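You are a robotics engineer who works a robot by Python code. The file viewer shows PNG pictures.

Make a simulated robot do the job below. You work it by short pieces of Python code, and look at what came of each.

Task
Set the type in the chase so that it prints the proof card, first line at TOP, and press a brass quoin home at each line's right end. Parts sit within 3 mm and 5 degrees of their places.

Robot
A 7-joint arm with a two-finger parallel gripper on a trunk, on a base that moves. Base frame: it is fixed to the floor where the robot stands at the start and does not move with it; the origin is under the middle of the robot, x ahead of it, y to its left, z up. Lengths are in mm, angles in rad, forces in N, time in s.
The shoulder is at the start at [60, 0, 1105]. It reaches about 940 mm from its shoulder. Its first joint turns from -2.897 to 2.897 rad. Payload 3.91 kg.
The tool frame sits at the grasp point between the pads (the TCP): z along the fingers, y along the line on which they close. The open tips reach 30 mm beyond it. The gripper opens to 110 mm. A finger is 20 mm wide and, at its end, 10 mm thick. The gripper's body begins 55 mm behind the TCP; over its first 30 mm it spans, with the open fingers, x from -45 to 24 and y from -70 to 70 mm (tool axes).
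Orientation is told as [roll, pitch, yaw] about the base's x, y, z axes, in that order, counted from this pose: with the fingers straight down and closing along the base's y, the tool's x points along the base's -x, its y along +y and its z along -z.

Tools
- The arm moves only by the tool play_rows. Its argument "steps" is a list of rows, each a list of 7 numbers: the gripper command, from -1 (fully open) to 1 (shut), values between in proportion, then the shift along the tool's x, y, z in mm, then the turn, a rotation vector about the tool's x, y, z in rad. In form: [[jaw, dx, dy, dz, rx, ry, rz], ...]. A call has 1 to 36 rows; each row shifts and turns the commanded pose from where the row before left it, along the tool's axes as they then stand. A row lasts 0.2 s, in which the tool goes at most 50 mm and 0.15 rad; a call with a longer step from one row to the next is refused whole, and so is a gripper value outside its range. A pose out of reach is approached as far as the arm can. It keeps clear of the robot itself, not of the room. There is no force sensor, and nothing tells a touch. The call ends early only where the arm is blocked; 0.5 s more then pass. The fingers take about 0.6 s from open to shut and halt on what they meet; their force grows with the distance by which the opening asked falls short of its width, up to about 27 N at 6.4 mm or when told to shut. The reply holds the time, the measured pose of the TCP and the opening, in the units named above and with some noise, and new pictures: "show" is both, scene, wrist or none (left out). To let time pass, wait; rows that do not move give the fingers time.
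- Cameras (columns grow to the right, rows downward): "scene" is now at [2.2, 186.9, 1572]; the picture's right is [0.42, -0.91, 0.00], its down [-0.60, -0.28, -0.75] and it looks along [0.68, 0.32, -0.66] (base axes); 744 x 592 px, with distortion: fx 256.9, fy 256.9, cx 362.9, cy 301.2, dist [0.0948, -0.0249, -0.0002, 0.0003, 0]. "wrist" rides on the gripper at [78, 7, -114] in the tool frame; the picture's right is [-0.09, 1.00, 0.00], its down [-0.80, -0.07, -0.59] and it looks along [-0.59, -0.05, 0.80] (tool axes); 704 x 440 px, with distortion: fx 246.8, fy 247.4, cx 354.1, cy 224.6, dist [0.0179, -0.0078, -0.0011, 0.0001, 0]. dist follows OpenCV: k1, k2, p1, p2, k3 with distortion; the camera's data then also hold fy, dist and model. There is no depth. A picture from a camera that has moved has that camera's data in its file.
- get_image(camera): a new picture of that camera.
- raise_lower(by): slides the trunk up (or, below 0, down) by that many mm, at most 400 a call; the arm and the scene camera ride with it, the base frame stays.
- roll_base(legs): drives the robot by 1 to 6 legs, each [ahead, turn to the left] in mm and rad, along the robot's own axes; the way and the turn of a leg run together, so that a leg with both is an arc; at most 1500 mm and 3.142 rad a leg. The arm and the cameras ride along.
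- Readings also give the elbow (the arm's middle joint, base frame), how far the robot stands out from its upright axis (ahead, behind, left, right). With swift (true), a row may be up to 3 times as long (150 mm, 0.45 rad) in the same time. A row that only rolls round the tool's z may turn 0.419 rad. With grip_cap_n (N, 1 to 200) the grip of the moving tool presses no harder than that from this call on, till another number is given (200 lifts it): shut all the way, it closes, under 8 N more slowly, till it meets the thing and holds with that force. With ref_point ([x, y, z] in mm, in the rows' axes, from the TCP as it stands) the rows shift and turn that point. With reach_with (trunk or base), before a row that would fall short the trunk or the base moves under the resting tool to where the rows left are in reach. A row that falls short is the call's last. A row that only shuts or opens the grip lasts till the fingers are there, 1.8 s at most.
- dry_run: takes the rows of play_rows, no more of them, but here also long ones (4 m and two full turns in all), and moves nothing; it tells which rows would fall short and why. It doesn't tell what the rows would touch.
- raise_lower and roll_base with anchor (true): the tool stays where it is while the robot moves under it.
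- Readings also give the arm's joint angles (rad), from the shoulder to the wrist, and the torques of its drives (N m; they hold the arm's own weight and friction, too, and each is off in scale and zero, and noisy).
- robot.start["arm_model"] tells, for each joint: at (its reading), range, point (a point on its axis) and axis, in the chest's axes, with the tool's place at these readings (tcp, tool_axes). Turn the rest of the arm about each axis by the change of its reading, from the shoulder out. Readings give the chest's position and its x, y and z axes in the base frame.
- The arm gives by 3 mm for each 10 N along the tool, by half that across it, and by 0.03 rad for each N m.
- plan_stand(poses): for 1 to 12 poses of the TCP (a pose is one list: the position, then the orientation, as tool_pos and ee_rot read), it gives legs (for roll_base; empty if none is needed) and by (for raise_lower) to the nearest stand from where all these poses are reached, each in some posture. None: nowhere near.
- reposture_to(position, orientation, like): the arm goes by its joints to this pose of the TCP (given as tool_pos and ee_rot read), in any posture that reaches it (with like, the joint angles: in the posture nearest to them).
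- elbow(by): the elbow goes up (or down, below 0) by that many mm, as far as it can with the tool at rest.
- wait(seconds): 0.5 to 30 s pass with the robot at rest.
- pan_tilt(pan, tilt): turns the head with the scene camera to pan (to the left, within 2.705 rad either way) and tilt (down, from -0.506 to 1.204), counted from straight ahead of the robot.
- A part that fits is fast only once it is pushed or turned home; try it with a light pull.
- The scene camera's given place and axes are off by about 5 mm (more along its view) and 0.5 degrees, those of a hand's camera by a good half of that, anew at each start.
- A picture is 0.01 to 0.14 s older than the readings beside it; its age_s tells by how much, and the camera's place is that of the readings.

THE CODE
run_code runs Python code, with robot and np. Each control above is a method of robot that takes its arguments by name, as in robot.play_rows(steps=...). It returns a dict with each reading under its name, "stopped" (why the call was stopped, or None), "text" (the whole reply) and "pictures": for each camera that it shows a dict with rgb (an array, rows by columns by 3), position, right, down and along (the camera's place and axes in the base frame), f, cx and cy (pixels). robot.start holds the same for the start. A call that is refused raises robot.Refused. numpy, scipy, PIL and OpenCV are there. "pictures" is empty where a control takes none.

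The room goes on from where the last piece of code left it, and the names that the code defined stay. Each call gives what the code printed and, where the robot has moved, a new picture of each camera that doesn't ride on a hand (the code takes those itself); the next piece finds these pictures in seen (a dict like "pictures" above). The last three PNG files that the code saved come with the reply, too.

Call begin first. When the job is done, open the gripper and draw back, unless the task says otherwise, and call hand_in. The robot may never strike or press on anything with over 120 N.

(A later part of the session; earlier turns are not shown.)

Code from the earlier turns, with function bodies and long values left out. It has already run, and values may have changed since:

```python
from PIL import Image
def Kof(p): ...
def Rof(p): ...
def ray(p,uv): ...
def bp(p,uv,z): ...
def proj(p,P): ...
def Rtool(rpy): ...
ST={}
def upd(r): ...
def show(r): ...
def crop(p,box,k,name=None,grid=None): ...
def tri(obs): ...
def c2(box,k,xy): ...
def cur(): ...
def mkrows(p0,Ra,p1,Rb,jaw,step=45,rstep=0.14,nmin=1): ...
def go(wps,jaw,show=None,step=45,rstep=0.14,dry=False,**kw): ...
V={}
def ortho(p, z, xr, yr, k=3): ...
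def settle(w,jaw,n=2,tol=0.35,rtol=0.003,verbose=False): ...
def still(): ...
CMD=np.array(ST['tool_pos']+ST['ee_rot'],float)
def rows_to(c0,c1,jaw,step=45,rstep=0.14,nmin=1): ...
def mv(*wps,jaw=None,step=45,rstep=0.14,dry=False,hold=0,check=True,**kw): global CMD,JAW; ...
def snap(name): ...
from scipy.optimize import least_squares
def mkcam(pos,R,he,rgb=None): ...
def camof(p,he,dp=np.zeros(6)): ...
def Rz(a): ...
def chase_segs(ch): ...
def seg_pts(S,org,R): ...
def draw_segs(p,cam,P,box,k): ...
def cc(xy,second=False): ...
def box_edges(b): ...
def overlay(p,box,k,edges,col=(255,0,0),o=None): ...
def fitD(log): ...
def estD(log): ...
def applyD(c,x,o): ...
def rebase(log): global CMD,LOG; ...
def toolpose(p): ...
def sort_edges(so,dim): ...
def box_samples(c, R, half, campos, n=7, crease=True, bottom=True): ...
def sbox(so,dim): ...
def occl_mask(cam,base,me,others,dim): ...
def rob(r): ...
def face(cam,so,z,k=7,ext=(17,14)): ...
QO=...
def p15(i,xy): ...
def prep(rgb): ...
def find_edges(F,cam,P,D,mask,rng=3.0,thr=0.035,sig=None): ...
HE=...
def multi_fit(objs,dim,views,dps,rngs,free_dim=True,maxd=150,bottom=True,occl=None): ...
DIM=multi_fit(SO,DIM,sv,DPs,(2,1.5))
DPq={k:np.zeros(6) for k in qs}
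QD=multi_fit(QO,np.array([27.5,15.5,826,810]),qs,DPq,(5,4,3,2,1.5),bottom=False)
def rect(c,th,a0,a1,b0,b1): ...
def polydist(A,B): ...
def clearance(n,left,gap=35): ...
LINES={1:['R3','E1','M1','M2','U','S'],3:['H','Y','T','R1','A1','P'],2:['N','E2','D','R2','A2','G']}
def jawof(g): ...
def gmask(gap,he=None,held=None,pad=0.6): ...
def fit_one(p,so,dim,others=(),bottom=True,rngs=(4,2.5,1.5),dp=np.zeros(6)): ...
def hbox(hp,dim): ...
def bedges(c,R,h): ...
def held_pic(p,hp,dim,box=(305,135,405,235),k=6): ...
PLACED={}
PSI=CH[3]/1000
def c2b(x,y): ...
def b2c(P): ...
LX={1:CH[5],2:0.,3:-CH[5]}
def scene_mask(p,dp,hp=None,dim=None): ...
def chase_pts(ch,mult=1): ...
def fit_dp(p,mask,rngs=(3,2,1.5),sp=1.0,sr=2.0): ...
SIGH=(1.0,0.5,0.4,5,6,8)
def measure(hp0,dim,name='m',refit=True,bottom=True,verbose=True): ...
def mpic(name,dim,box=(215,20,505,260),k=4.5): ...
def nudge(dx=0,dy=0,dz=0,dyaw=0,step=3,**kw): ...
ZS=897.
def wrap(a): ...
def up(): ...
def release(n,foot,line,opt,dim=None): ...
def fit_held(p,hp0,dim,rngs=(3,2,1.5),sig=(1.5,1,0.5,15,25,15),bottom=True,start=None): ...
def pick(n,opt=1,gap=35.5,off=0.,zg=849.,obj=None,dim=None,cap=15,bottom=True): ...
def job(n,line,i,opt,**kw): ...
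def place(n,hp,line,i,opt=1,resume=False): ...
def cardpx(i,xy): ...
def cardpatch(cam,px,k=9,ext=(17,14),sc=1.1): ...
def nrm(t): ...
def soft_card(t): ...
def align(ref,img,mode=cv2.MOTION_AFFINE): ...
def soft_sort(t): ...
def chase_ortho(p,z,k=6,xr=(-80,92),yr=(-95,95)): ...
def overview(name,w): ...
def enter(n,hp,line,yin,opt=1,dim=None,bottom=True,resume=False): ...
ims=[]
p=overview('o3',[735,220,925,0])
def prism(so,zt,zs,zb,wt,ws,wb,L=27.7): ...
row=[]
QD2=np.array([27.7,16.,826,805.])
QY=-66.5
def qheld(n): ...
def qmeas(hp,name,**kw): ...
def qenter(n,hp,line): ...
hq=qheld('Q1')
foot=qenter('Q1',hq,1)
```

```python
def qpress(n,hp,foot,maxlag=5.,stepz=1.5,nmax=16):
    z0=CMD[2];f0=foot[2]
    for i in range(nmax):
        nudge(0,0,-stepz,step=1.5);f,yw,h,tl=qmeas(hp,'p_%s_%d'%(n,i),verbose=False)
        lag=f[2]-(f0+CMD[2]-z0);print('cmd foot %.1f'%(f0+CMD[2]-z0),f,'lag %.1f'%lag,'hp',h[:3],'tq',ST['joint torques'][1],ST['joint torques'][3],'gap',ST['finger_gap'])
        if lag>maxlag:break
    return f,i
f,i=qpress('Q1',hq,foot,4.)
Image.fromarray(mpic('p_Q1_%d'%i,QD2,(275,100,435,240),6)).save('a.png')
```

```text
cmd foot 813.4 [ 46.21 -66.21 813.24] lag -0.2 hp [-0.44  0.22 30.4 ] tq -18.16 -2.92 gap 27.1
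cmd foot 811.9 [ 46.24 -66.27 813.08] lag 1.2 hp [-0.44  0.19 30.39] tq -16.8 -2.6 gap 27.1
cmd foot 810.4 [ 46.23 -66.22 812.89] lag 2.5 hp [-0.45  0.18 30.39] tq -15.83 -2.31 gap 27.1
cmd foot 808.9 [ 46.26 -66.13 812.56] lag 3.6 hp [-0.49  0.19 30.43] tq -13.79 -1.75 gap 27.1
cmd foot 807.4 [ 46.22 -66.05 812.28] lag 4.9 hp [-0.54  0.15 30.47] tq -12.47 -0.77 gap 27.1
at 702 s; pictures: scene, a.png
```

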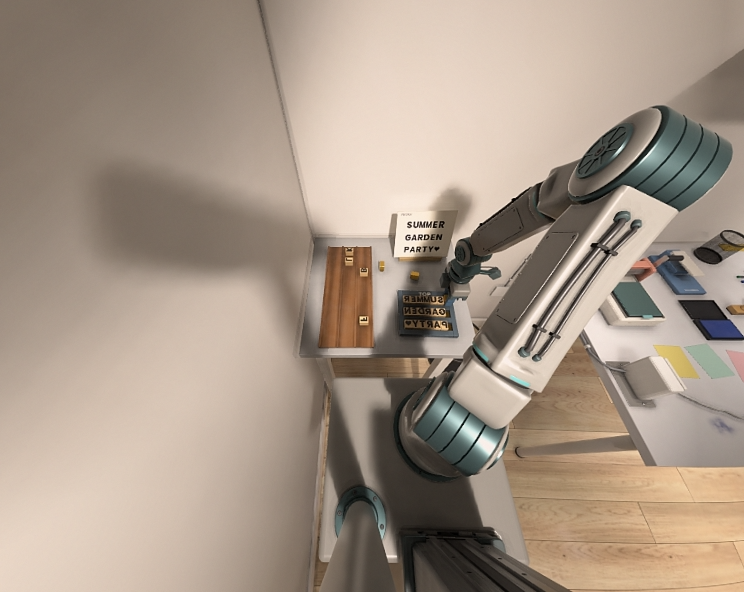

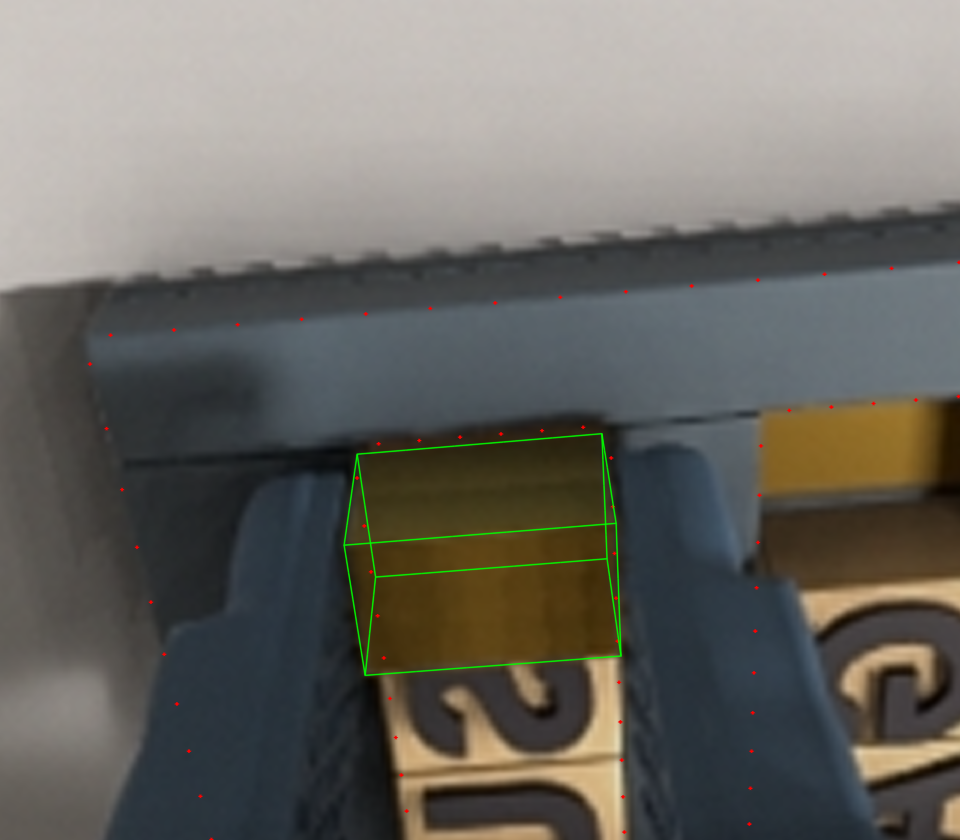

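```python
ref=np.array([0,0,807.4])
f,i=qpress('Q1b',hq,ref,9.,nmax=6)
Image.fromarray(mpic('p_Q1b_%d'%i,QD2,(275,100,435,240),6)).save('a.png')
```

```text
cmd foot 805.9 [ 46.01 -66.18 811.99] lag 6.1 hp [-0.55  0.18 30.47] tq -10.8 -0.79 gap 27.1
cmd foot 804.4 [ 45.91 -66.18 811.86] lag 7.5 hp [-0.52  0.18 30.45] tq -9.54 -0.21 gap 27.1
cmd foot 802.9 [ 45.77 -66.11 811.63] lag 8.7 hp [-0.52  0.16 30.45] tq -8.58 0.01 gap 27.1
cmd foot 801.4 [ 45.21 -65.74 810.49] lag 9.1 hp [-0.51  0.12 30.44] tq -7.65 0.39 gap 27.1
at 705 s; pictures: scene, a.png
```

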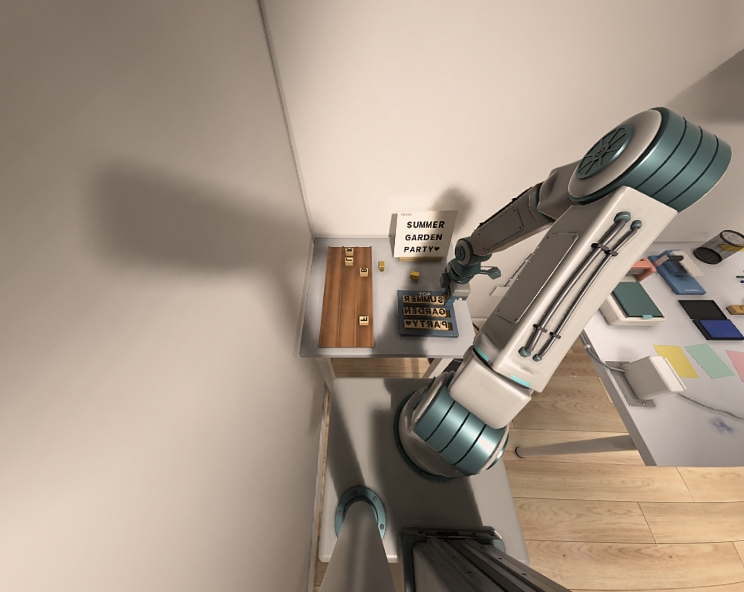

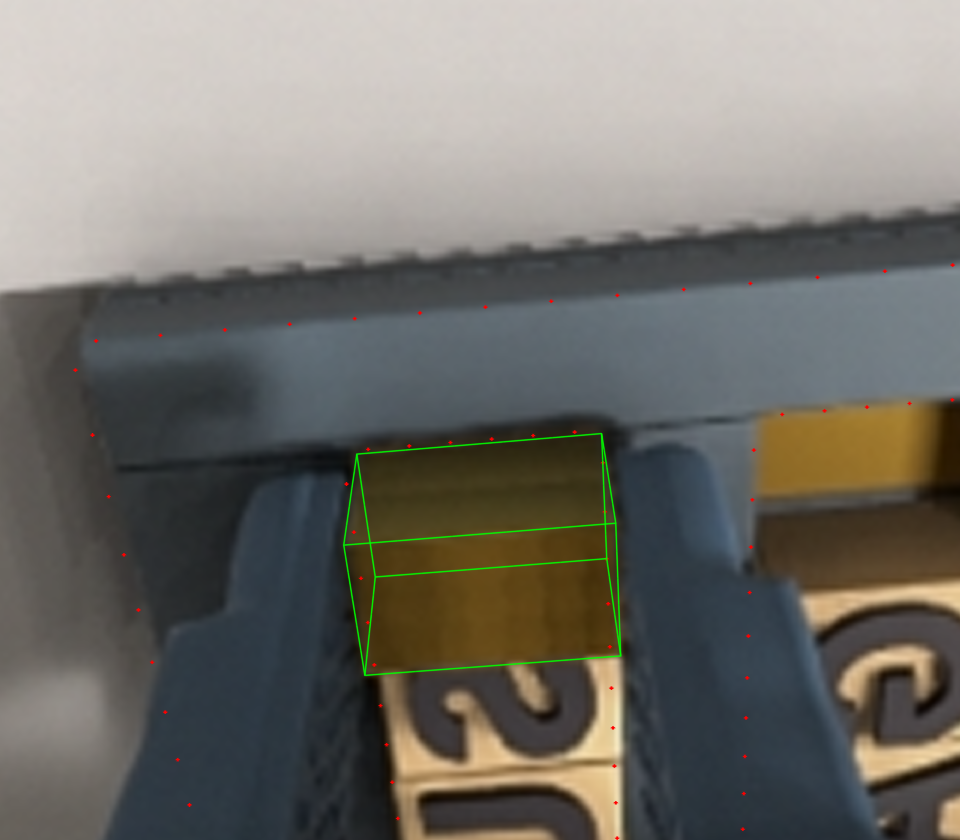

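```python
nudge(0.3,0,0)
f,i=qpress('Q1c',hq,np.array([0,0,801.4]),11.5,nmax=6)
Image.fromarray(mpic('p_Q1c_%d'%i,QD2,(275,100,435,240),6)).save('a.png')
```

```text
cmd foot 799.9 [ 46.38 -66.29 806.54] lag 6.6 hp [-1.18  0.06 30.  ] tq -10.88 -0.71 gap 27.5
cmd foot 798.4 [ 46.36 -66.19 806.29] lag 7.9 hp [-1.22  0.   30.04] tq -9.73 -0.19 gap 27.4
cmd foot 796.9 [ 46.38 -65.99 805.69] lag 8.8 hp [-1.37 -0.05 30.02] tq -9.06 -0.17 gap 27.7
cmd foot 795.4 [ 45.3  -65.62 802.29] lag 6.9 hp [-1.16  0.29 30.45] tq -9.47 -0.35 gap 27.4
cmd foot 793.9 [ 45.11 -66.   801.68] lag 7.8 hp [-0.67  0.26 30.42] tq -8.07 0.26 gap 27.5
cmd foot 792.4 [ 45.08 -66.07 801.5 ] lag 9.1 hp [-0.52  0.19 30.43] tq -6.86 0.44 gap 27.5
at 711 s; pictures: scene, a.png
```

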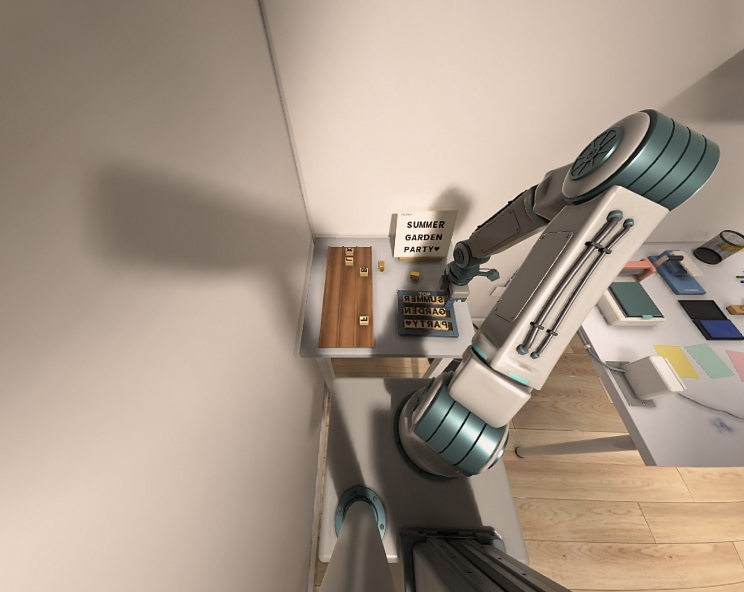

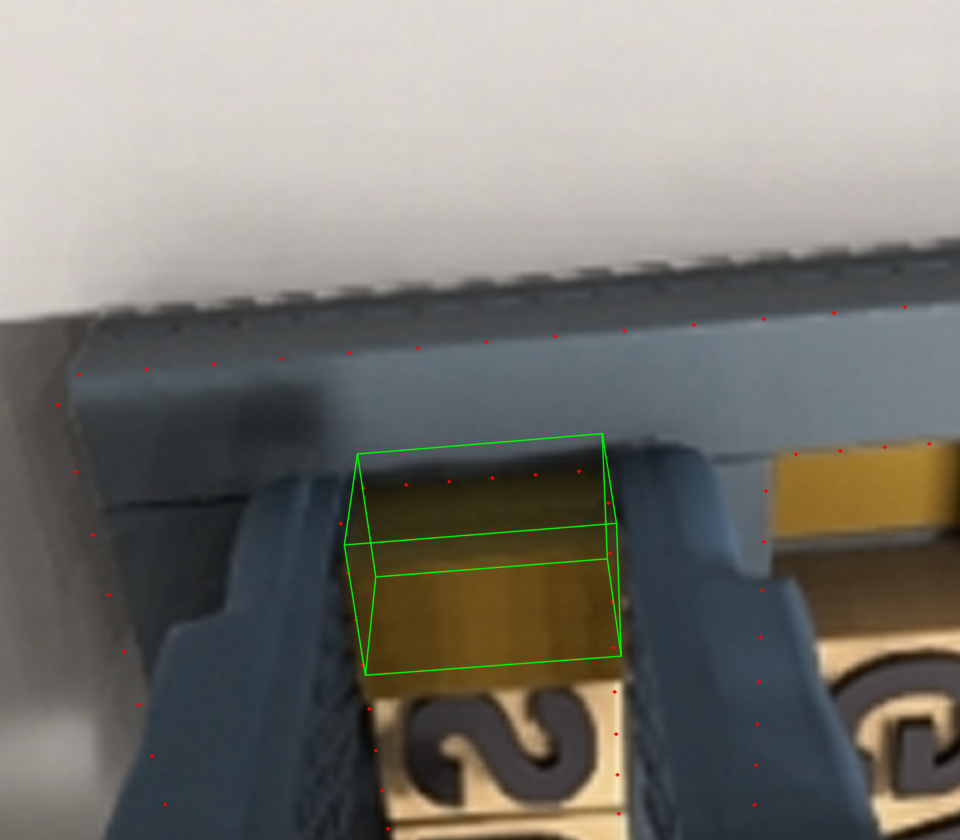

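```python
nudge(0,0,9.5,step=3);still();print(ST['joint torques'])
mv(CMD,jaw=jawof(35),hold=3);nudge(0,0,5,step=3);still();p=snap('q1rel')
def fit_free(p,so,dim,dp,rngs=(3,2,1.5)):
    # top face only: x, y, yaw and height
    cam=camof(p,HE,dp);F=prep(p['rgb']);m=gmask(p['gap'],pad=1);x=np.r_[so,dim[2]]
    S=lambda x:seg_pts([((s_*dim[0]/2,-dim[1]/2+2,0),(s_*dim[0]/2,dim[1]/2-2,0),8) for s_ in(1,-1)]+[((-dim[0]/2+2,s_*dim[1]/2,0),(dim[0]/2-2,s_*dim[1]/2,0),12) for s_ in(1,-1)],np.r_[x[:2],x[3]],Rz(x[2]))
    return S
def qtop(views,line,z0=832.3,rngs=(3,2,1.5)):
    x=np.array([LX[line],-66.5,0.,z0]);L_,W_=27.7,15.8
    def S(x): return seg_pts([((s_*L_/2,-W_/2+2,0),(s_*L_/2,W_/2-2,0),8) for s_ in(1,-1)]+[((-L_/2+2,s_*W_/2,0),(L_/2-2,s_*W_/2,0),12) for s_ in(1,-1)],np.r_[c2b(x[0],x[1]),x[3]],Rz(PSI+x[2]))
    cams=[camof(V[k],HE,V[k]['dp']) for k in views];Fs=[prep(V[k]['rgb']) for k in views];ms=[gmask(V[k]['gap'],pad=1) for k in views]
    for rng in rngs:
        P,D,_=S(x);ob=[find_edges(F,c,P,D,m,rng,thr=0.04) for F,c,m in zip(Fs,cams,ms)]
        x=least_squares(lambda x:np.concatenate([rob(((proj(c,S(x)[0][ok])-e[ok])*nr[ok]).sum(1)/0.6) for c,(e,nr,ok,b) in zip(cams,ob)]),x,x_scale=[1,1,.05,1]).x
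    return x
PLACED['Q1']=(np.r_[c2b(LX[1],-66.5),PSI],np.array([27.7,16,832.3,811]))
nudge(0,0,25,step=8)
overview('v1',[750,170,885,PSI+np.pi/2]);overview('v2',[770,150,895,0.3]);overview('v3',[750,150,890,-1.2])
x=qtop(['v1','v2','v3'],1);print('quoin top',x)
so=np.r_[c2b(*x[:2]),PSI+x[2]];row=[]
for k in ('v1','v2','v3'):
    cam=camof(V[k],HE,V[k]['dp']);u=proj(cam,np.r_[so[:2],825])[0]
    row.append(overlay(cam,np.array((u[0]-45,u[1]-45,u[0]+45,u[1]+45)),5.1,sort_edges(so,[27.7,15.8,x[3],817]))[:455,:455])
Image.fromarray(np.hstack(row)).save('a.png')
```

```text
[-1.02, -15.9, 1.2, -2.24, -0.03, 0.15, 0.06]
v1 [-0.58  0.34 -0.44  0.2   0.23 -0.59] 139 0.125258306402951
v2 [-0.11  0.19 -0.12  0.41  0.87 -0.37] 126 0.07376004972081532
v3 [-0.46 -0.24  0.15 -0.05 -0.59 -1.09] 142 0.061410988157449165
quoin top [ 46.08 -66.49   0.02 833.91]
at 727 s; pictures: scene, a.png
```

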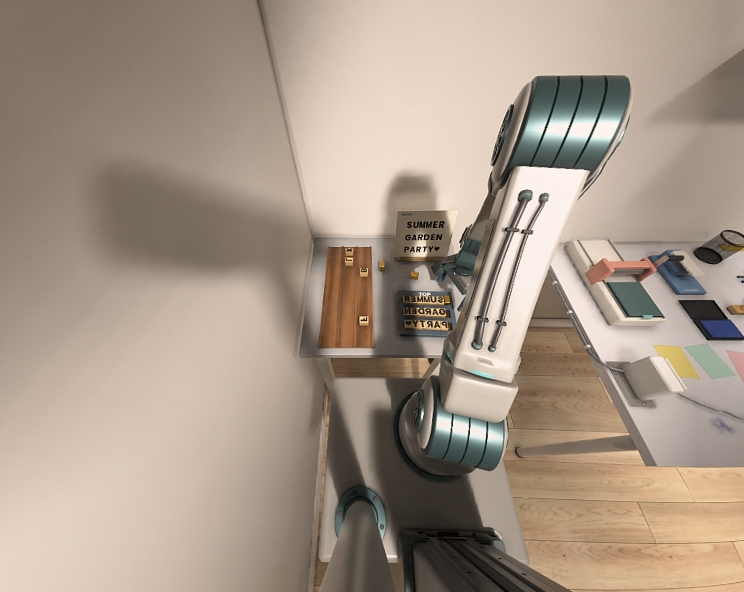

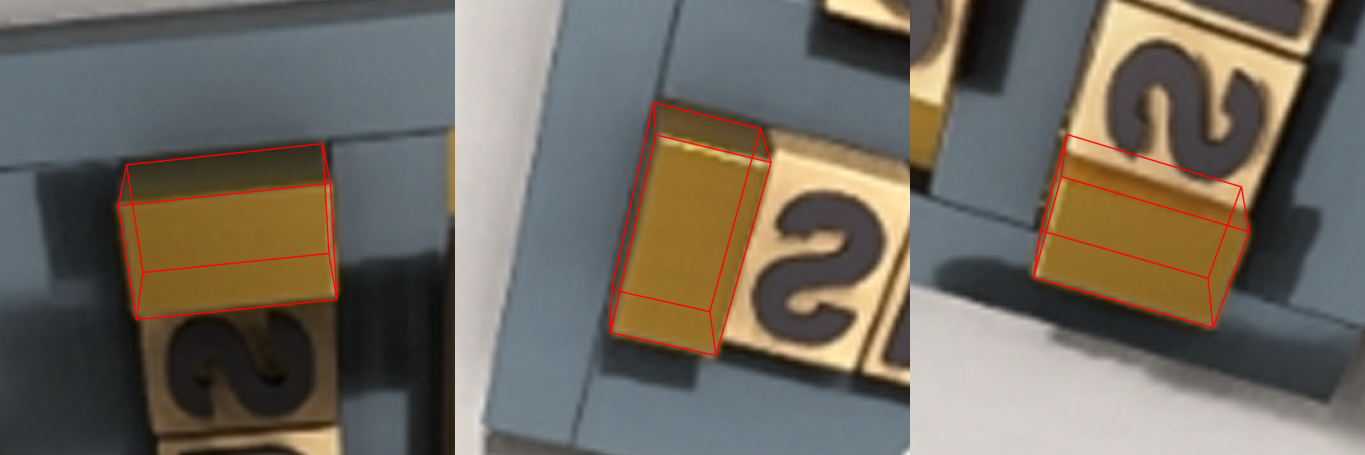

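```python
def handz(name):
    still();p=snap(name);dp,n1,e1=fit_dp(p,scene_mask(p,np.zeros(6)));p['dp']=dp;p['hp']=None
    return b2c(camof(p,HE,dp)['tcp'])
def toppress(n,line,ztop,maxlag=15.,stepz=2.):
    Y=PSI+np.pi/2;xy=c2b(LX[line],-67.0);up()
    mv([xy[0],xy[1],ZS,Y]);mv(CMD,jaw=1,hold=3,grip_cap_n=200);mv([xy[0],xy[1],ztop+30+6,Y],step=10)
    h=handz('tp');nudge((LX[line]-h[0])*0.6,(-67-h[1])*0.6,-3);h=handz('tp');z0=CMD[2];h0=h[2];t0=ST['joint torques'][1]
    for i in range(16):
        nudge(0,0,-stepz,step=2);h=handz('tp%d'%i);lag=h[2]-(h0+CMD[2]-z0)
        F=(ST['joint torques'][1]-t0)/0.41
        print('tip',h-[0,0,30],'lag %.1f'%lag,'F~%.0f'%F)
        if lag>maxlag or F>55:break
    nudge(0,0,lag-3,step=3);h=handz('tpe');print('eased',h-[0,0,30],'F~%.0f'%((ST['joint torques'][1]-t0)/0.41))
    nudge(0,0,15,step=4);return i
up();mv([750,150,ZS,0.5])
i=toppress('Q1',1,834)
up();mv(CMD,jaw=-1,hold=3)
overview('v1',[750,170,885,PSI+np.pi/2]);overview('v2',[770,150,895,0.3]);overview('v3',[750,150,890,-1.2])
x=qtop(['v1','v2','v3'],1);print('quoin top',x)
so=np.r_[c2b(*x[:2]),PSI+x[2]];row=[]
for k in ('v1','v2','v3'):
    cam=camof(V[k],HE,V[k]['dp']);u=proj(cam,np.r_[so[:2],825])[0]
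    row.append(overlay(cam,np.array((u[0]-45,u[1]-45,u[0]+45,u[1]+45)),5.1,sort_edges(so,[27.7,15.8,x[3],817]))[:455,:455])
Image.fromarray(np.hstack(row)).save('a.png')
```

```text
tip [ 45.44 -66.74 836.23] lag 1.4 F~4
tip [ 45.44 -66.72 836.11] lag 3.3 F~7
tip [ 45.4  -66.68 836.02] lag 5.2 F~12
tip [ 45.34 -66.63 835.91] lag 7.1 F~17
tip [ 45.32 -66.6  835.84] lag 9.0 F~22
tip [ 45.34 -66.64 835.8 ] lag 11.0 F~27
tip [ 46.25 -65.54 832.84] lag 10.1 F~32
tip [ 47.01 -68.09 829.85] lag 9.1 F~36
tip [ 47.16 -67.67 829.46] lag 10.7 F~41
tip [ 44.04 -67.01 827.72] lag 10.9 F~46
tip [ 43.72 -67.11 826.76] lag 12.0 F~51
t: 747.7
tool_pos: [750.7, 152.1, 866.0]
ee_rot: [-0.004, 0.002, 1.554]
finger_gap: 0.1
joint angles: [0.695, 0.703, 0.457, 2.131, -0.71, 0.456, -1.23]
joint torques: [-1.69, -14.83, 1.59, -2.18, -0.05, -0.32, 0.08]
elbow: [570.9, 119.2, 1371.8]
joints allow a turn about the tool's z of: [5.934, -2.094]
trunk travel left (down, up): [-550.0, 60.0]
robot x, y, heading: [288.9, 281.8, 0.0]
stands out: [516.0, 253.0, 258.0, 258.0]
chest position: [290.3, 278.5, 1103.8]
chest axes: [[1.0, 0.0029, 0.0006], [-0.0029, 1.0, -0.0003], [-0.0006, 0.0003, 1.0]]
head pan, tilt: [0.0, 1.0]
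stopped in row 1: the arm was blocked; the commanded pose is now the measured one
Traceback (most recent call last):
  File "code47", line 17, in <module>
    i=toppress('Q1',1,834)
  File "code47", line 10, in toppress
    nudge(0,0,-stepz,step=2);h=handz('tp%d'%i);lag=h[2]-(h0+CMD[2]-z0)
    ~~~~~^^^^^^^^^^^^^^^^^^^
  File "code28", line 3, in nudge
    d=RC@np.array([dx,dy,dz]);return mv(CMD+np.r_[d,0,0,dyaw],step=step,**kw)
                                     ~~^^^^^^^^^^^^^^^^^^^^^^^^^^^^^^^^^^^^^^
  File "code14", line 30, in mv
    print(r['text']); raise RuntimeError('STOPPED '+str(r['stopped']))
                      ^^^^^^^^^^^^^^^^^^^^^^^^^^^^^^^^^^^^^^^^^^^^^^^^
RuntimeError: STOPPED stopped in row 1: the arm was blocked; the commanded pose is now the measured one
at 748 s; pictures: scene
```

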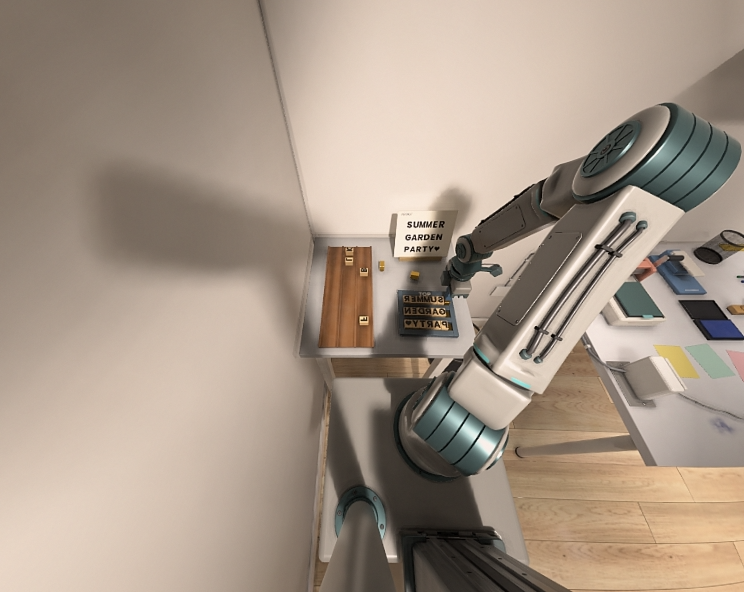

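```python
still();print(ST)
CMD=np.array(ST['tool_pos']+ST['ee_rot'],float);LOG=[]
nudge(0,0,12,step=4);mv([750,152,ZS,1.543]);mv(CMD,jaw=-1,hold=3)
for i in range(11):
    p=V['tp%d'%i];p['nocmd']=True;p.pop('_tp',None)
    dp,n1,e1=fit_dp(p,scene_mask(p,np.zeros(6)));p['dp']=dp;print(i,b2c(camof(p,HE,dp)['tcp']),p['tcp'][2],n1,round(e1,2))
for w in ([750,170,890,1.543],[770,150,895,0.3],[750,150,890,-1.2],[720,200,910,-0.5],[720,260,900,0.3],[780,260,905,1.0],[760,200,900,1.543]):
    mv(w);still()
rebase(LOG[2:])
overview('v1',[750,170,885,PSI+np.pi/2]);overview('v2',[770,150,895,0.3]);overview('v3',[750,150,890,-1.2])
x=qtop(['v1','v2','v3'],1,834);print('quoin top',x)
so=np.r_[c2b(*x[:2]),PSI+x[2]];row=[]
for k in ('v1','v2','v3'):
    cam=camof(V[k],HE,V[k]['dp']);u=proj(cam,np.r_[so[:2],825])[0]
    row.append(overlay(cam,np.array((u[0]-45,u[1]-45,u[0]+45,u[1]+45)),5.1,sort_edges(so,[27.7,15.8,x[3],817]))[:455,:455])
Image.fromarray(np.vstack([np.hstack(row),np.hstack([crop(V['tp%d'%i],(310,120,400,210),5.1)[:455,:455] for i in (0,5,10)])])).save('a.png')
```

```text
{'tool_pos': [750.7, 152.0, 866.0], 'ee_rot': [-0.004, 0.0, 1.554], 'finger_gap': 0.1, 'joint angles': [0.695, 0.705, 0.457, 2.131, -0.71, 0.456, -1.23], 'elbow': [570.9, 119.2, 1371.8], 't': 748.2, 'robot x, y, heading': [288.8, 281.8, 0.0], 'chest position': [290.0, 280.3, 1105.0], 'joint torques': [-1.52, -14.91, 1.69, -1.8, 0.03, -0.02, 0.07]}
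0 [ 45.45 -66.71 866.23] 865.9 126 0.12
1 [ 45.43 -66.71 866.19] 865.9 126 0.13
2 [ 45.4  -66.7  866.18] 865.9 125 0.14
3 [ 45.38 -66.67 866.13] 865.9 124 0.14
4 [ 45.38 -66.66 866.12] 865.9 123 0.13
5 [ 45.35 -66.74 866.18] 865.5 124 0.13
6 [ 45.31 -66.75 866.24] 865.5 123 0.12
7 [ 45.33 -66.75 866.24] 865.5 123 0.13
8 [ 45.31 -66.71 866.22] 865.5 124 0.14
9 [ 45.27 -66.73 866.27] 865.5 125 0.15
10 [ 45.3 -66.7 866.2] 865.5 124 0.15
D [-0.96 -0.28 -2.09 -4.01  0.91  2.57]
v1 [-0.24  0.32 -0.08  0.2   0.65 -1.07] 139 0.12608606627136343
v2 [-0.83 -0.05  0.36  0.06  1.16 -0.81] 152 0.09346194280032064
v3 [-0.25 -0.25  0.03 -0.04 -0.5  -0.9 ] 143 0.054162908308910906
quoin top [ 45.88 -66.32   0.01 834.61]
at 777 s; pictures: scene, a.png
```

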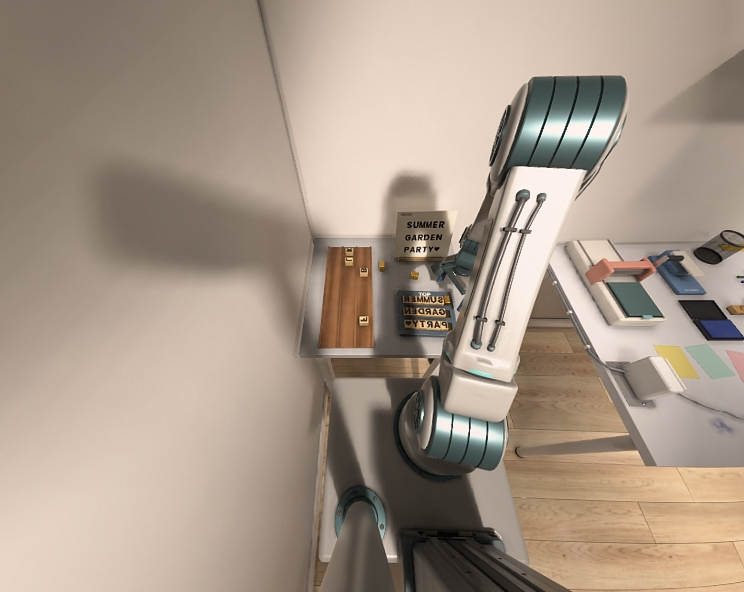

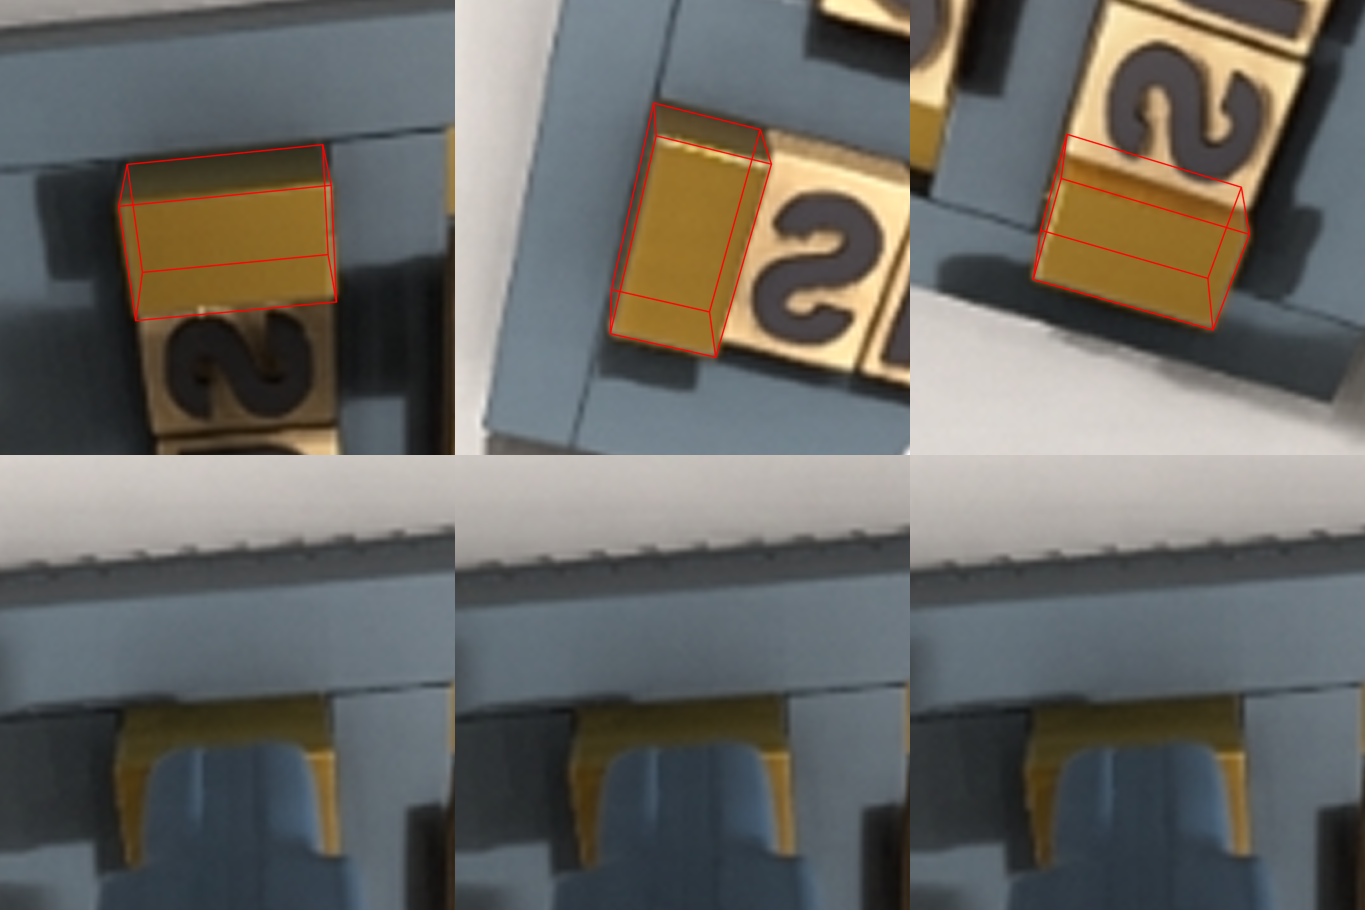

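```python
for k in ['p_Q1_%d'%i for i in range(5)]+['p_Q1b_%d'%i for i in range(4)]+['p_Q1c_%d'%i for i in range(6)]:
    p=V[k];p['nocmd']=True;p.pop('_tp',None)
    dp,n1,e1=fit_dp(p,scene_mask(p,np.zeros(6),hq,QD2));p['dp']=dp;print(k,b2c(camof(p,HE,dp)['tcp']),p['tcp'][2])
Image.fromarray(np.vstack([np.hstack([crop(V[k],(320,160,390,220),4.8)[:285,:335] for k in kk]) for kk in (('p_Q1_0','p_Q1b_2','p_Q1b_3','p_Q1c_0'),('p_Q1c_1','p_Q1c_2','p_Q1c_3','p_Q1c_5'))])).save('a.png')
# low side views of the loose quoins
up();mv([800,300,930,0])
mv([830,362,895,0,-0.55,0]);still();snap('side1')
mv([850,362,880,0,-0.55,0]);still();snap('side2')
mv([820,330,930,0,0,0])
row=[]
for k in ('side1','side2'):
    cam=camof(V[k],HE);u=proj(cam,np.r_[QO['Q2'][:2],812])[0];box=np.array((u[0]-30,u[1]-35,u[0]+30,u[1]+35))
    row+=[crop(cam,box,5.8)[:400,:345],overlay(cam,box,5.8,prism(QO['Q2'],826,805,800,15.8,16,9))[:400,:345]]
Image.fromarray(np.hstack(row)).save('b.png')
```

```text
p_Q1_0 [ 46.32 -66.69 859.08] 858.2
p_Q1_1 [ 46.35 -66.78 858.98] 858.0
p_Q1_2 [ 46.33 -66.77 858.84] 857.9
p_Q1_3 [ 46.37 -66.79 858.63] 857.8
p_Q1_4 [ 46.24 -66.76 858.46] 857.7
p_Q1b_0 [ 46.39 -66.96 858.17] 858.0
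p_Q1b_1 [ 46.37 -66.98 858.09] 857.9
p_Q1b_2 [ 46.31 -66.97 857.99] 857.9
p_Q1b_3 [ 46.39 -67.04 857.83] 857.8
p_Q1c_0 [ 46.39 -67.47 852.34] 852.6
p_Q1c_1 [ 46.39 -67.45 852.24] 852.5
p_Q1c_2 [ 46.33 -67.43 851.6 ] 851.2
p_Q1c_3 [ 46.31 -67.3  849.69] 848.9
p_Q1c_4 [ 46.31 -67.24 849.3 ] 848.5
p_Q1c_5 [ 46.3  -67.2  849.21] 848.5
at 784 s; pictures: scene, a.png, b.png
```

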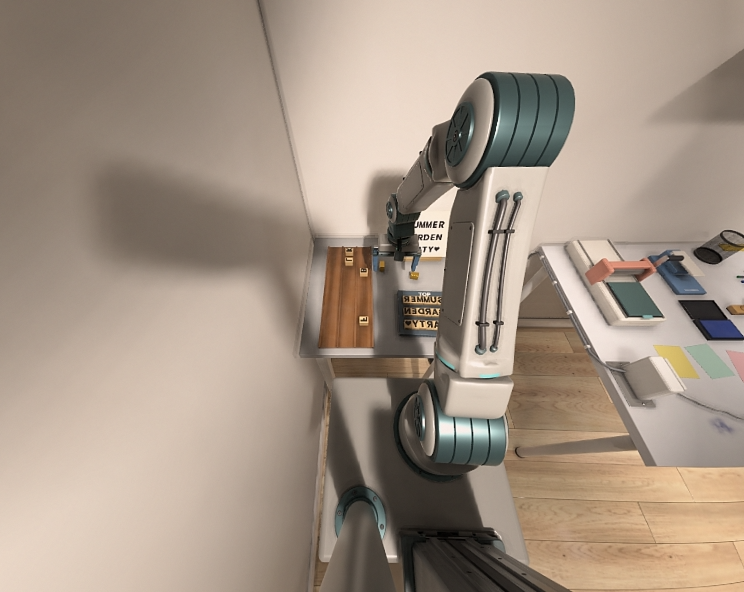

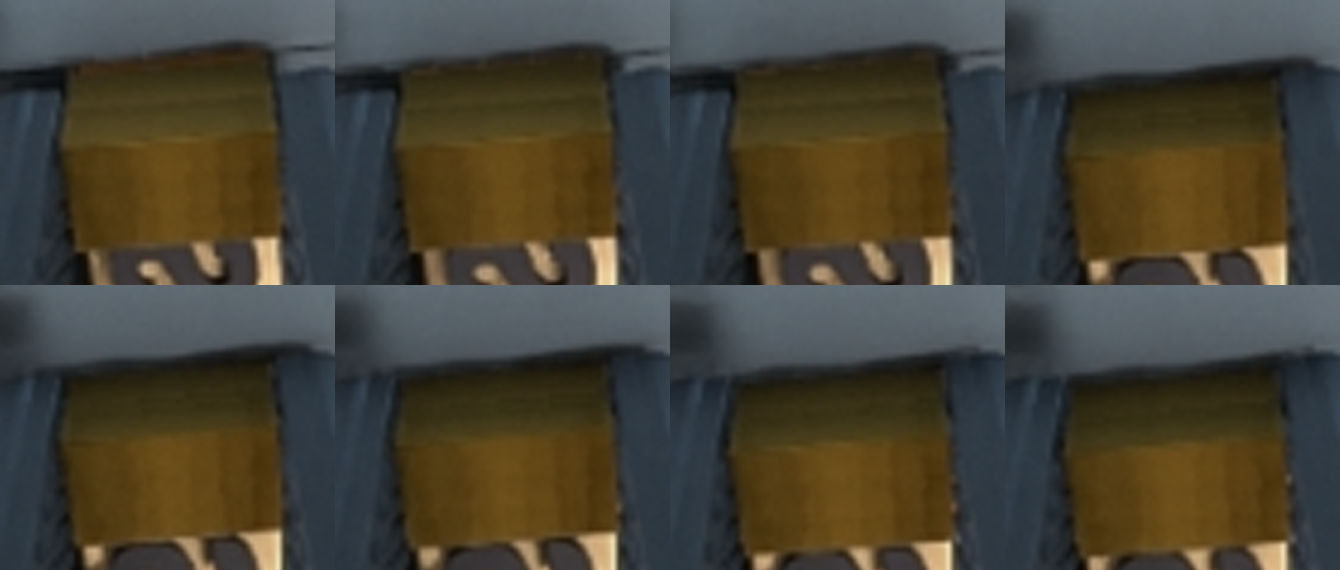

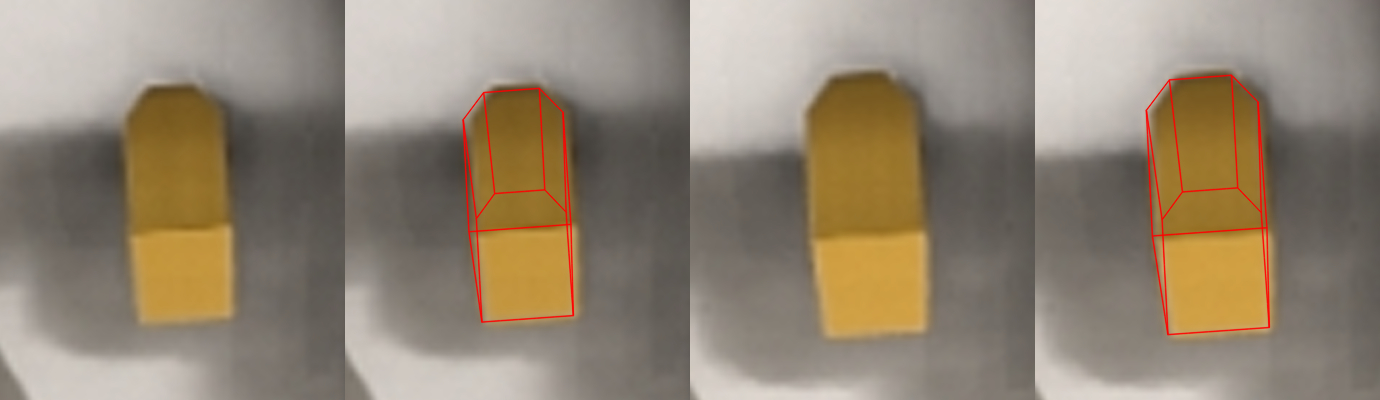

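```python
def pulltest(n,line):
    Y=PSI+np.pi/2;xy=c2b(LX[line],-66.5);up()
    mv([xy[0],xy[1],ZS,Y],jaw=jawof(35));mv([xy[0],xy[1],872,Y],step=12)
    h=handz('pl');nudge((LX[line]-0.45-h[0])*0.6,(-66.5-h[1])*0.6,-3);nudge(0,0,855-h[2]+3,step=5)
    mv(CMD,jaw=1,grip_cap_n=6,hold=5);still();g=ST['finger_gap'];h0=handz('pl0_'+n);t0=ST['joint torques'][1]
    nudge(0,0,1.5,step=1);h1=handz('pl1_'+n);t1=ST['joint torques'][1]
    nudge(0,0,3.5,step=1);h2=handz('pl2_'+n);t2=ST['joint torques'][1]
    print(n,'gap',g,'hand z',h0[2],h1[2],h2[2],'pull N',(t0-t1)/0.41,(t0-t2)/0.41)
    ims=[chase_ortho(V[k+n],834.4,8,(LX[line]-22,LX[line]+22),(-88,-40)) for k in ('pl0_','pl1_','pl2_')]
    mv(CMD,jaw=jawof(35),hold=4);nudge(0,0,15,step=5)
    return np.hstack(ims)
PLACED['Q1']=(np.r_[c2b(LX[1],-66.5),PSI],np.array([27.7,16,834.4,811]))
mv([780,250,ZS+10,0.5])
a=pulltest('Q1',1);Image.fromarray(a).save('a.png')
```

```text
Q1 gap 27.9 hand z 854.5814364686519 856.2878267063412 859.5081971175601 pull N 1.2682926829268284 0.8780487804878035
at 799 s; pictures: scene, a.png
```

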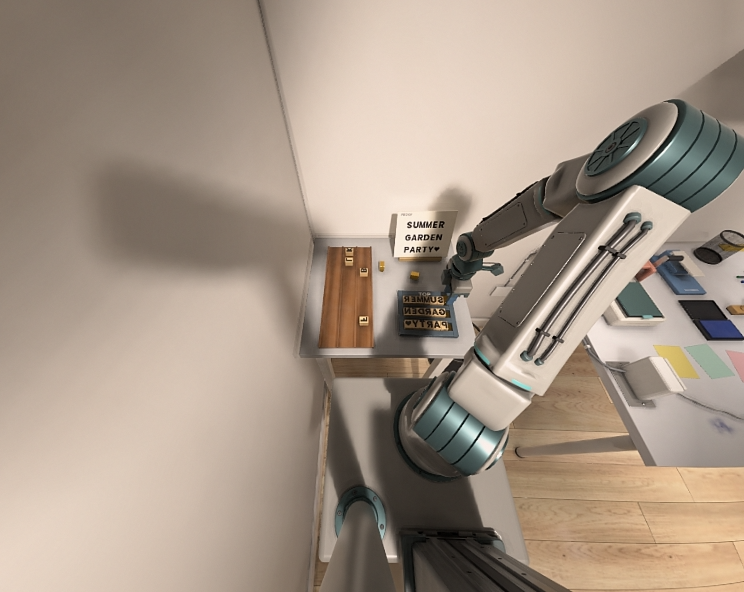

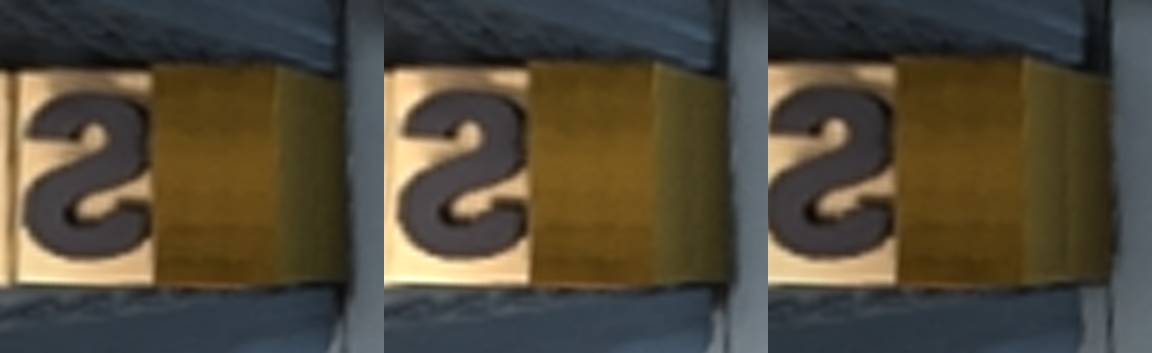

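```python
def qcheck(line,z0=834.4,tag='v'):
    xq=c2b(LX[line],-66.5)[0]
    overview(tag+'1',[xq+2,170,885,PSI+np.pi/2]);overview(tag+'2',[xq+22,150,895,0.3]);overview(tag+'3',[xq+2,150,890,-1.2])
    ks=[tag+'1',tag+'2',tag+'3'];x=qtop(ks,line,z0);print('quoin top',line,x)
    so=np.r_[c2b(*x[:2]),PSI+x[2]];row=[]
    for k in ks:
        cam=camof(V[k],HE,V[k]['dp']);u=proj(cam,np.r_[so[:2],825])[0]
        E=sort_edges(so,[27.7,15.8,x[3],817]);box=np.array((u[0]-45,u[1]-45,u[0]+45,u[1]+45))
        row.append(overlay(cam,box,5.1,E)[:455,:455])
    return np.hstack(row)
b=qcheck(1,tag='w')
a=np.hstack([crop(V[k+'Q1'],(310,120,400,250),5.1)[:660,:455] for k in ('pl0_','pl1_','pl2_')])
Image.fromarray(np.vstack([a,b])).save('a.png')
```

```text
w1 [-0.23  0.13  0.38  0.13  0.6  -1.18] 139 0.14102738976067072
w2 [-0.22  0.04  0.93  0.96  1.16 -0.73] 127 0.08167942760649514
w3 [-0.35  0.07  1.13  0.06 -0.37 -1.55] 145 0.08024148604521135
quoin top 1 [ 46.17 -66.33   0.   834.08]
at 810 s; pictures: scene, a.png
```

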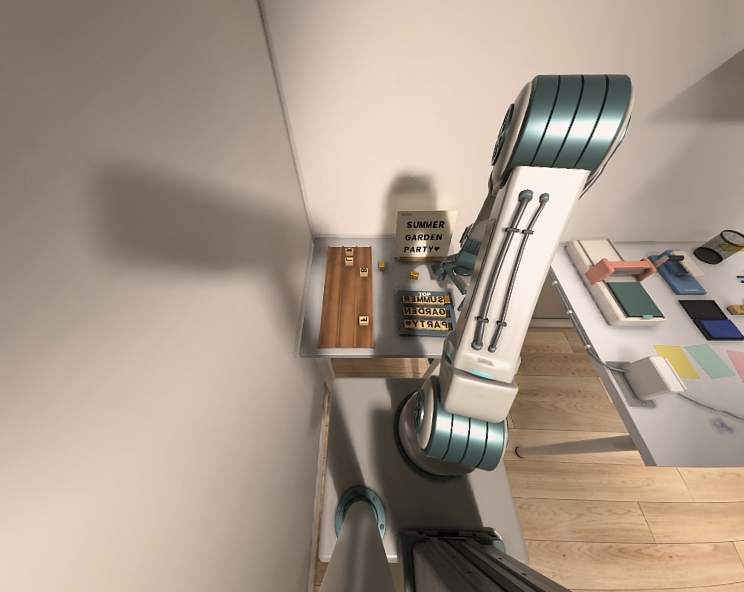

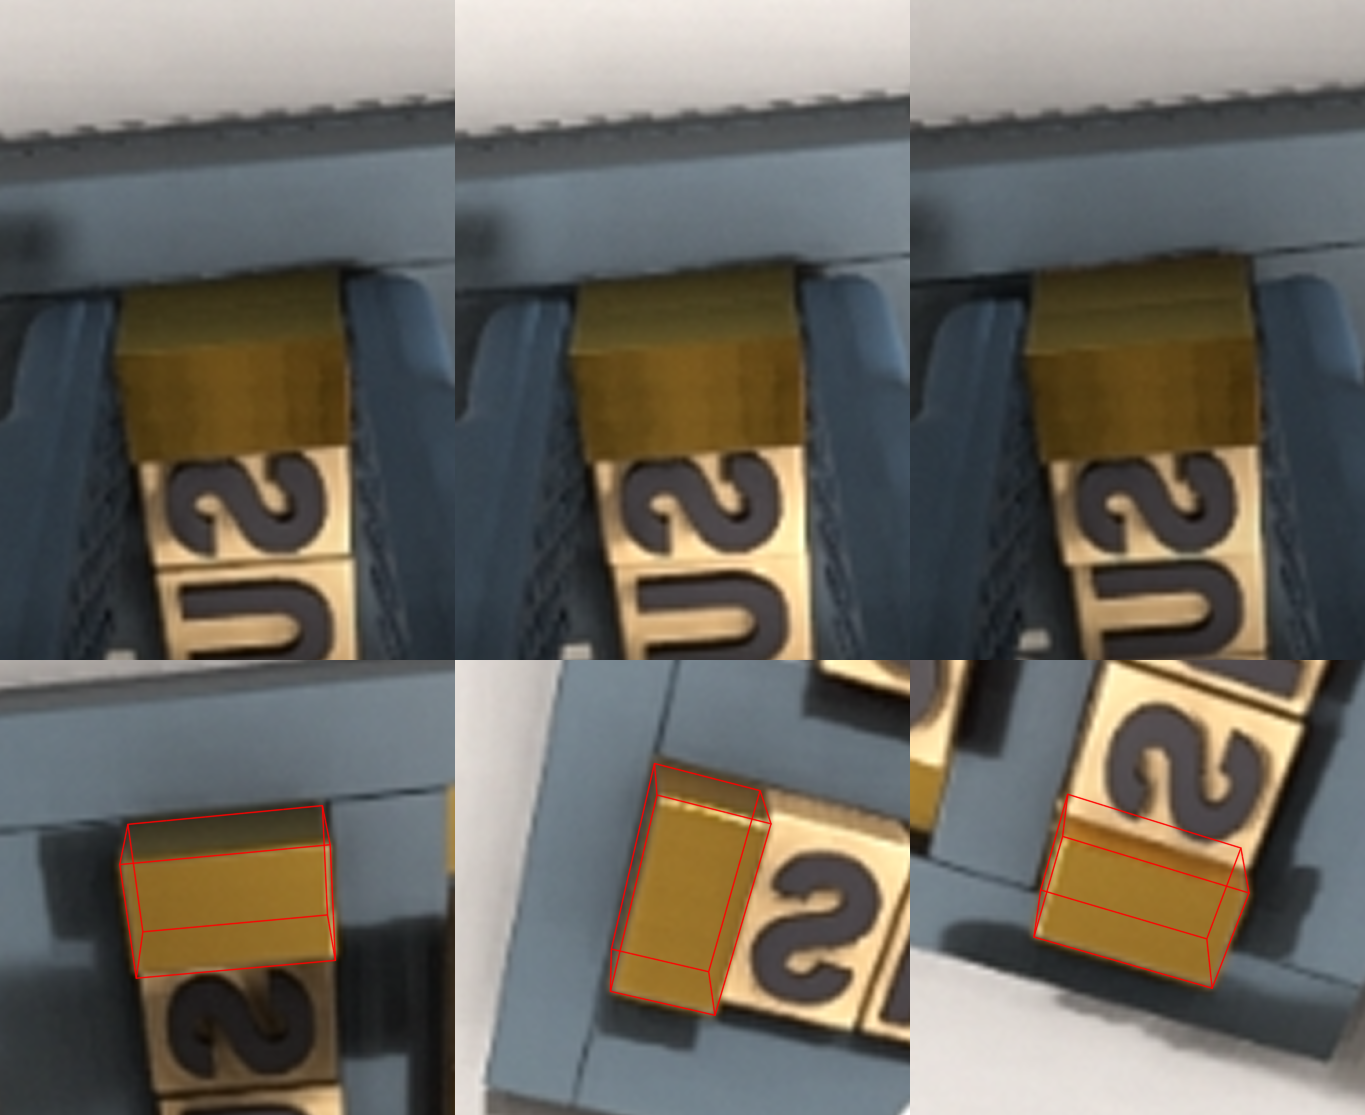

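```python
def qpick(n,so,offx=3.5,gap=37,zg=847.):
    yaw=wrap(so[2]+np.pi/2);o=offx*Rtool([0,0,yaw])[:2,0]
    up();xy=so[:2]+o
    mv([min(xy[0],840),xy[1],ZS,yaw],jaw=jawof(gap));mv([xy[0],xy[1],ZS,yaw],hold=1)
    mv([xy[0],xy[1],zg+27,yaw],[xy[0],xy[1],zg+19,yaw],step=25);still();p=snap('pk_'+n)
    so2,n_,e_=fit_one(p,so,QD2,[],bottom=False);pos,R=toolpose(p)
    print(n,'seen',so2[:2]-so[:2],round(np.degrees(so2[2]-so[2]),1),n_,round(e_,2),'hand',pos-CMD[:3],'gap',p['gap'])
    assert np.linalg.norm(so2[:2]-so[:2])<3 and abs(so2[2]-so[2])<0.07 and n_>=30
    t=np.r_[CMD[:2]+so2[:2]+o-pos[:2],zg-(pos[2]-CMD[2]),yaw+0.3*(so2[2]-so[2])]
    mv(np.r_[t[:2],zg+15,t[3]],t,step=7)
    mv(t,jaw=1,grip_cap_n=20,hold=3);assert 26<ST['finger_gap']<29
    mv(t+[0,0,10,0],step=5);mv(np.r_[t[:2],ZS,t[3]]);still();p=snap('hd_'+n)
    hp0=np.array([-offx,0.45,zg-815.5,0,0,0]);hp,n_,e_=fit_held(p,hp0,QD2,sig=SIGH);print('  held',hp,n_,e_,ST['finger_gap'])
    assert np.abs(hp[:3]-hp0[:3]).max()<2
    mv([min(t[0],840),t[1],ZS,t[3]])
    return hp
def qmeas(hp,name,**kw):
    f,yw,h,tl=measure(hp,QD2,name,**kw);f=f.copy();f[2]-=7;return f,yw,h,tl
ZS=905.
mv([780,250,ZS,0.5])
hq=qpick('Q2',QO['Q2'])
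def qenter(n,hp,line):
    Y=PSI+np.pi/2;xy=c2b(LX[line],QY)-(Rtool([0,0,Y])@hp[:3])[:2];drop=hp[2]+10.5+7
    mv([xy[0],xy[1],ZS,Y]);mv([xy[0],xy[1],838+drop,Y],step=10)
    foot,yw,h,tl=qmeas(hp,'a_'+n,verbose=False)
    assert abs(foot[0]-LX[line])<3 and abs(foot[1]-QY)<3,foot
    nudge((LX[line]-foot[0])*0.7,(QY-foot[1])*0.7,-2,-yw*0.6,step=3);nudge(0,0,826-foot[2]+2,step=4)
    for i in range(5):
        foot,yw,h,tl=qmeas(hp,'b_'+n,verbose=False);ex=LX[line]-foot[0];ey=QY-foot[1];print('  over',foot,round(yw*1000,1))
        if abs(ex)<0.5 and abs(ey)<0.5 and abs(yw)<0.014:break
        nudge(ex*0.45,ey*0.45,4,-yw*0.5 if abs(yw)>0.008 else 0,step=4);nudge(0,0,-4,step=2)
    nudge(0,0,819-foot[2],step=2)
    for i in range(7):
        foot,yw,h,tl=qmeas(hp,'b_'+n,verbose=False);ex=LX[line]-foot[0];ey=QY-foot[1];print('  low',foot,round(yw*1000,1))
        if abs(ex)<0.37+0.03*i and abs(yw)<0.014:break
        nudge(ex*0.45,0,3,-yw*0.5 if abs(yw)>0.008 else 0,step=3);nudge(0,0,-3+np.clip(819-foot[2],-1,1),step=2)
    else: raise RuntimeError('no alignment')
    nudge(ex*0.4,0,814.5-foot[2],step=2)
    foot,yw,h,tl=qmeas(hp,'c_'+n,verbose=False);print('  in',foot,'torques',ST['joint torques'])
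    return foot
_snap=snap
def snap(name):
    p=_snap(name)
    if abs(p['cmd'][2]-p['tcp'][2])>2.5:p['nocmd']=True
    return p
foot=qenter('Q2',hq,2)
f,i=qpress('Q2',hq,foot,3.5)
Image.fromarray(np.hstack([held_pic(V['hd_Q2'],hq,QD2,(295,100,415,240),3.8),mpic('c_Q2',QD2,(295,100,415,240),3.8),mpic('p_Q2_%d'%i,QD2,(295,100,415,240),3.8)])).save('a.png')
```

```text
Q2 seen [ 0.4  -0.47] 0.1 57 0.19 hand [-0.77 -0.11  1.92] gap 38.0
  held [-3.52  0.6  31.66 -1.24  0.4   4.33] 43 0.2152383380892735 27.3
  over [  0.87 -65.71 825.4 ] -2.2
  over [ -0.26 -65.94 825.6 ] -2.3
  over [  0.11 -67.05 825.56] -3.9
  over [  0.29 -65.83 825.46] -1.8
  over [  0.42 -66.11 825.45] -1.9
  low [  0.6  -66.37 819.25] -2.4
  low [ -0.21 -66.71 818.69] -1.9
  in [  0.05 -66.91 814.67] torques [-1.13, -16.94, 1.8, -2.6, 0.06, 0.01, 0.03]
cmd foot 813.2 [  0.12 -66.89 813.32] lag 0.1 hp [-3.37  0.37 31.57] tq -16.97 -2.64 gap 27.3
cmd foot 811.7 [  0.16 -67.38 812.17] lag 0.5 hp [-2.95  0.47 31.34] tq -17.16 -2.53 gap 27.3
cmd foot 810.2 [  0.21 -66.94 810.17] lag -0.0 hp [-3.35  0.44 31.46] tq -17.12 -2.5 gap 27.3
cmd foot 808.7 [  0.44 -66.3  808.44] lag -0.2 hp [-3.94  0.28 31.87] tq -17.18 -2.54 gap 27.3
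cmd foot 807.2 [  0.68 -66.53 807.12] lag -0.1 hp [-3.78  0.11 31.79] tq -17.16 -2.52 gap 27.3
cmd foot 805.7 [  0.26 -66.99 807.05] lag 1.4 hp [-3.67  0.12 31.68] tq -15.5 -2.42 gap 27.3
cmd foot 804.2 [  0.2  -67.04 807.08] lag 2.9 hp [-3.63  0.18 31.65] tq -13.47 -1.26 gap 27.3
cmd foot 802.7 [  0.21 -67.05 807.1 ] lag 4.4 hp [-3.62  0.16 31.64] tq -12.42 -1.0 gap 27.3
at 850 s; pictures: scene, a.png
```

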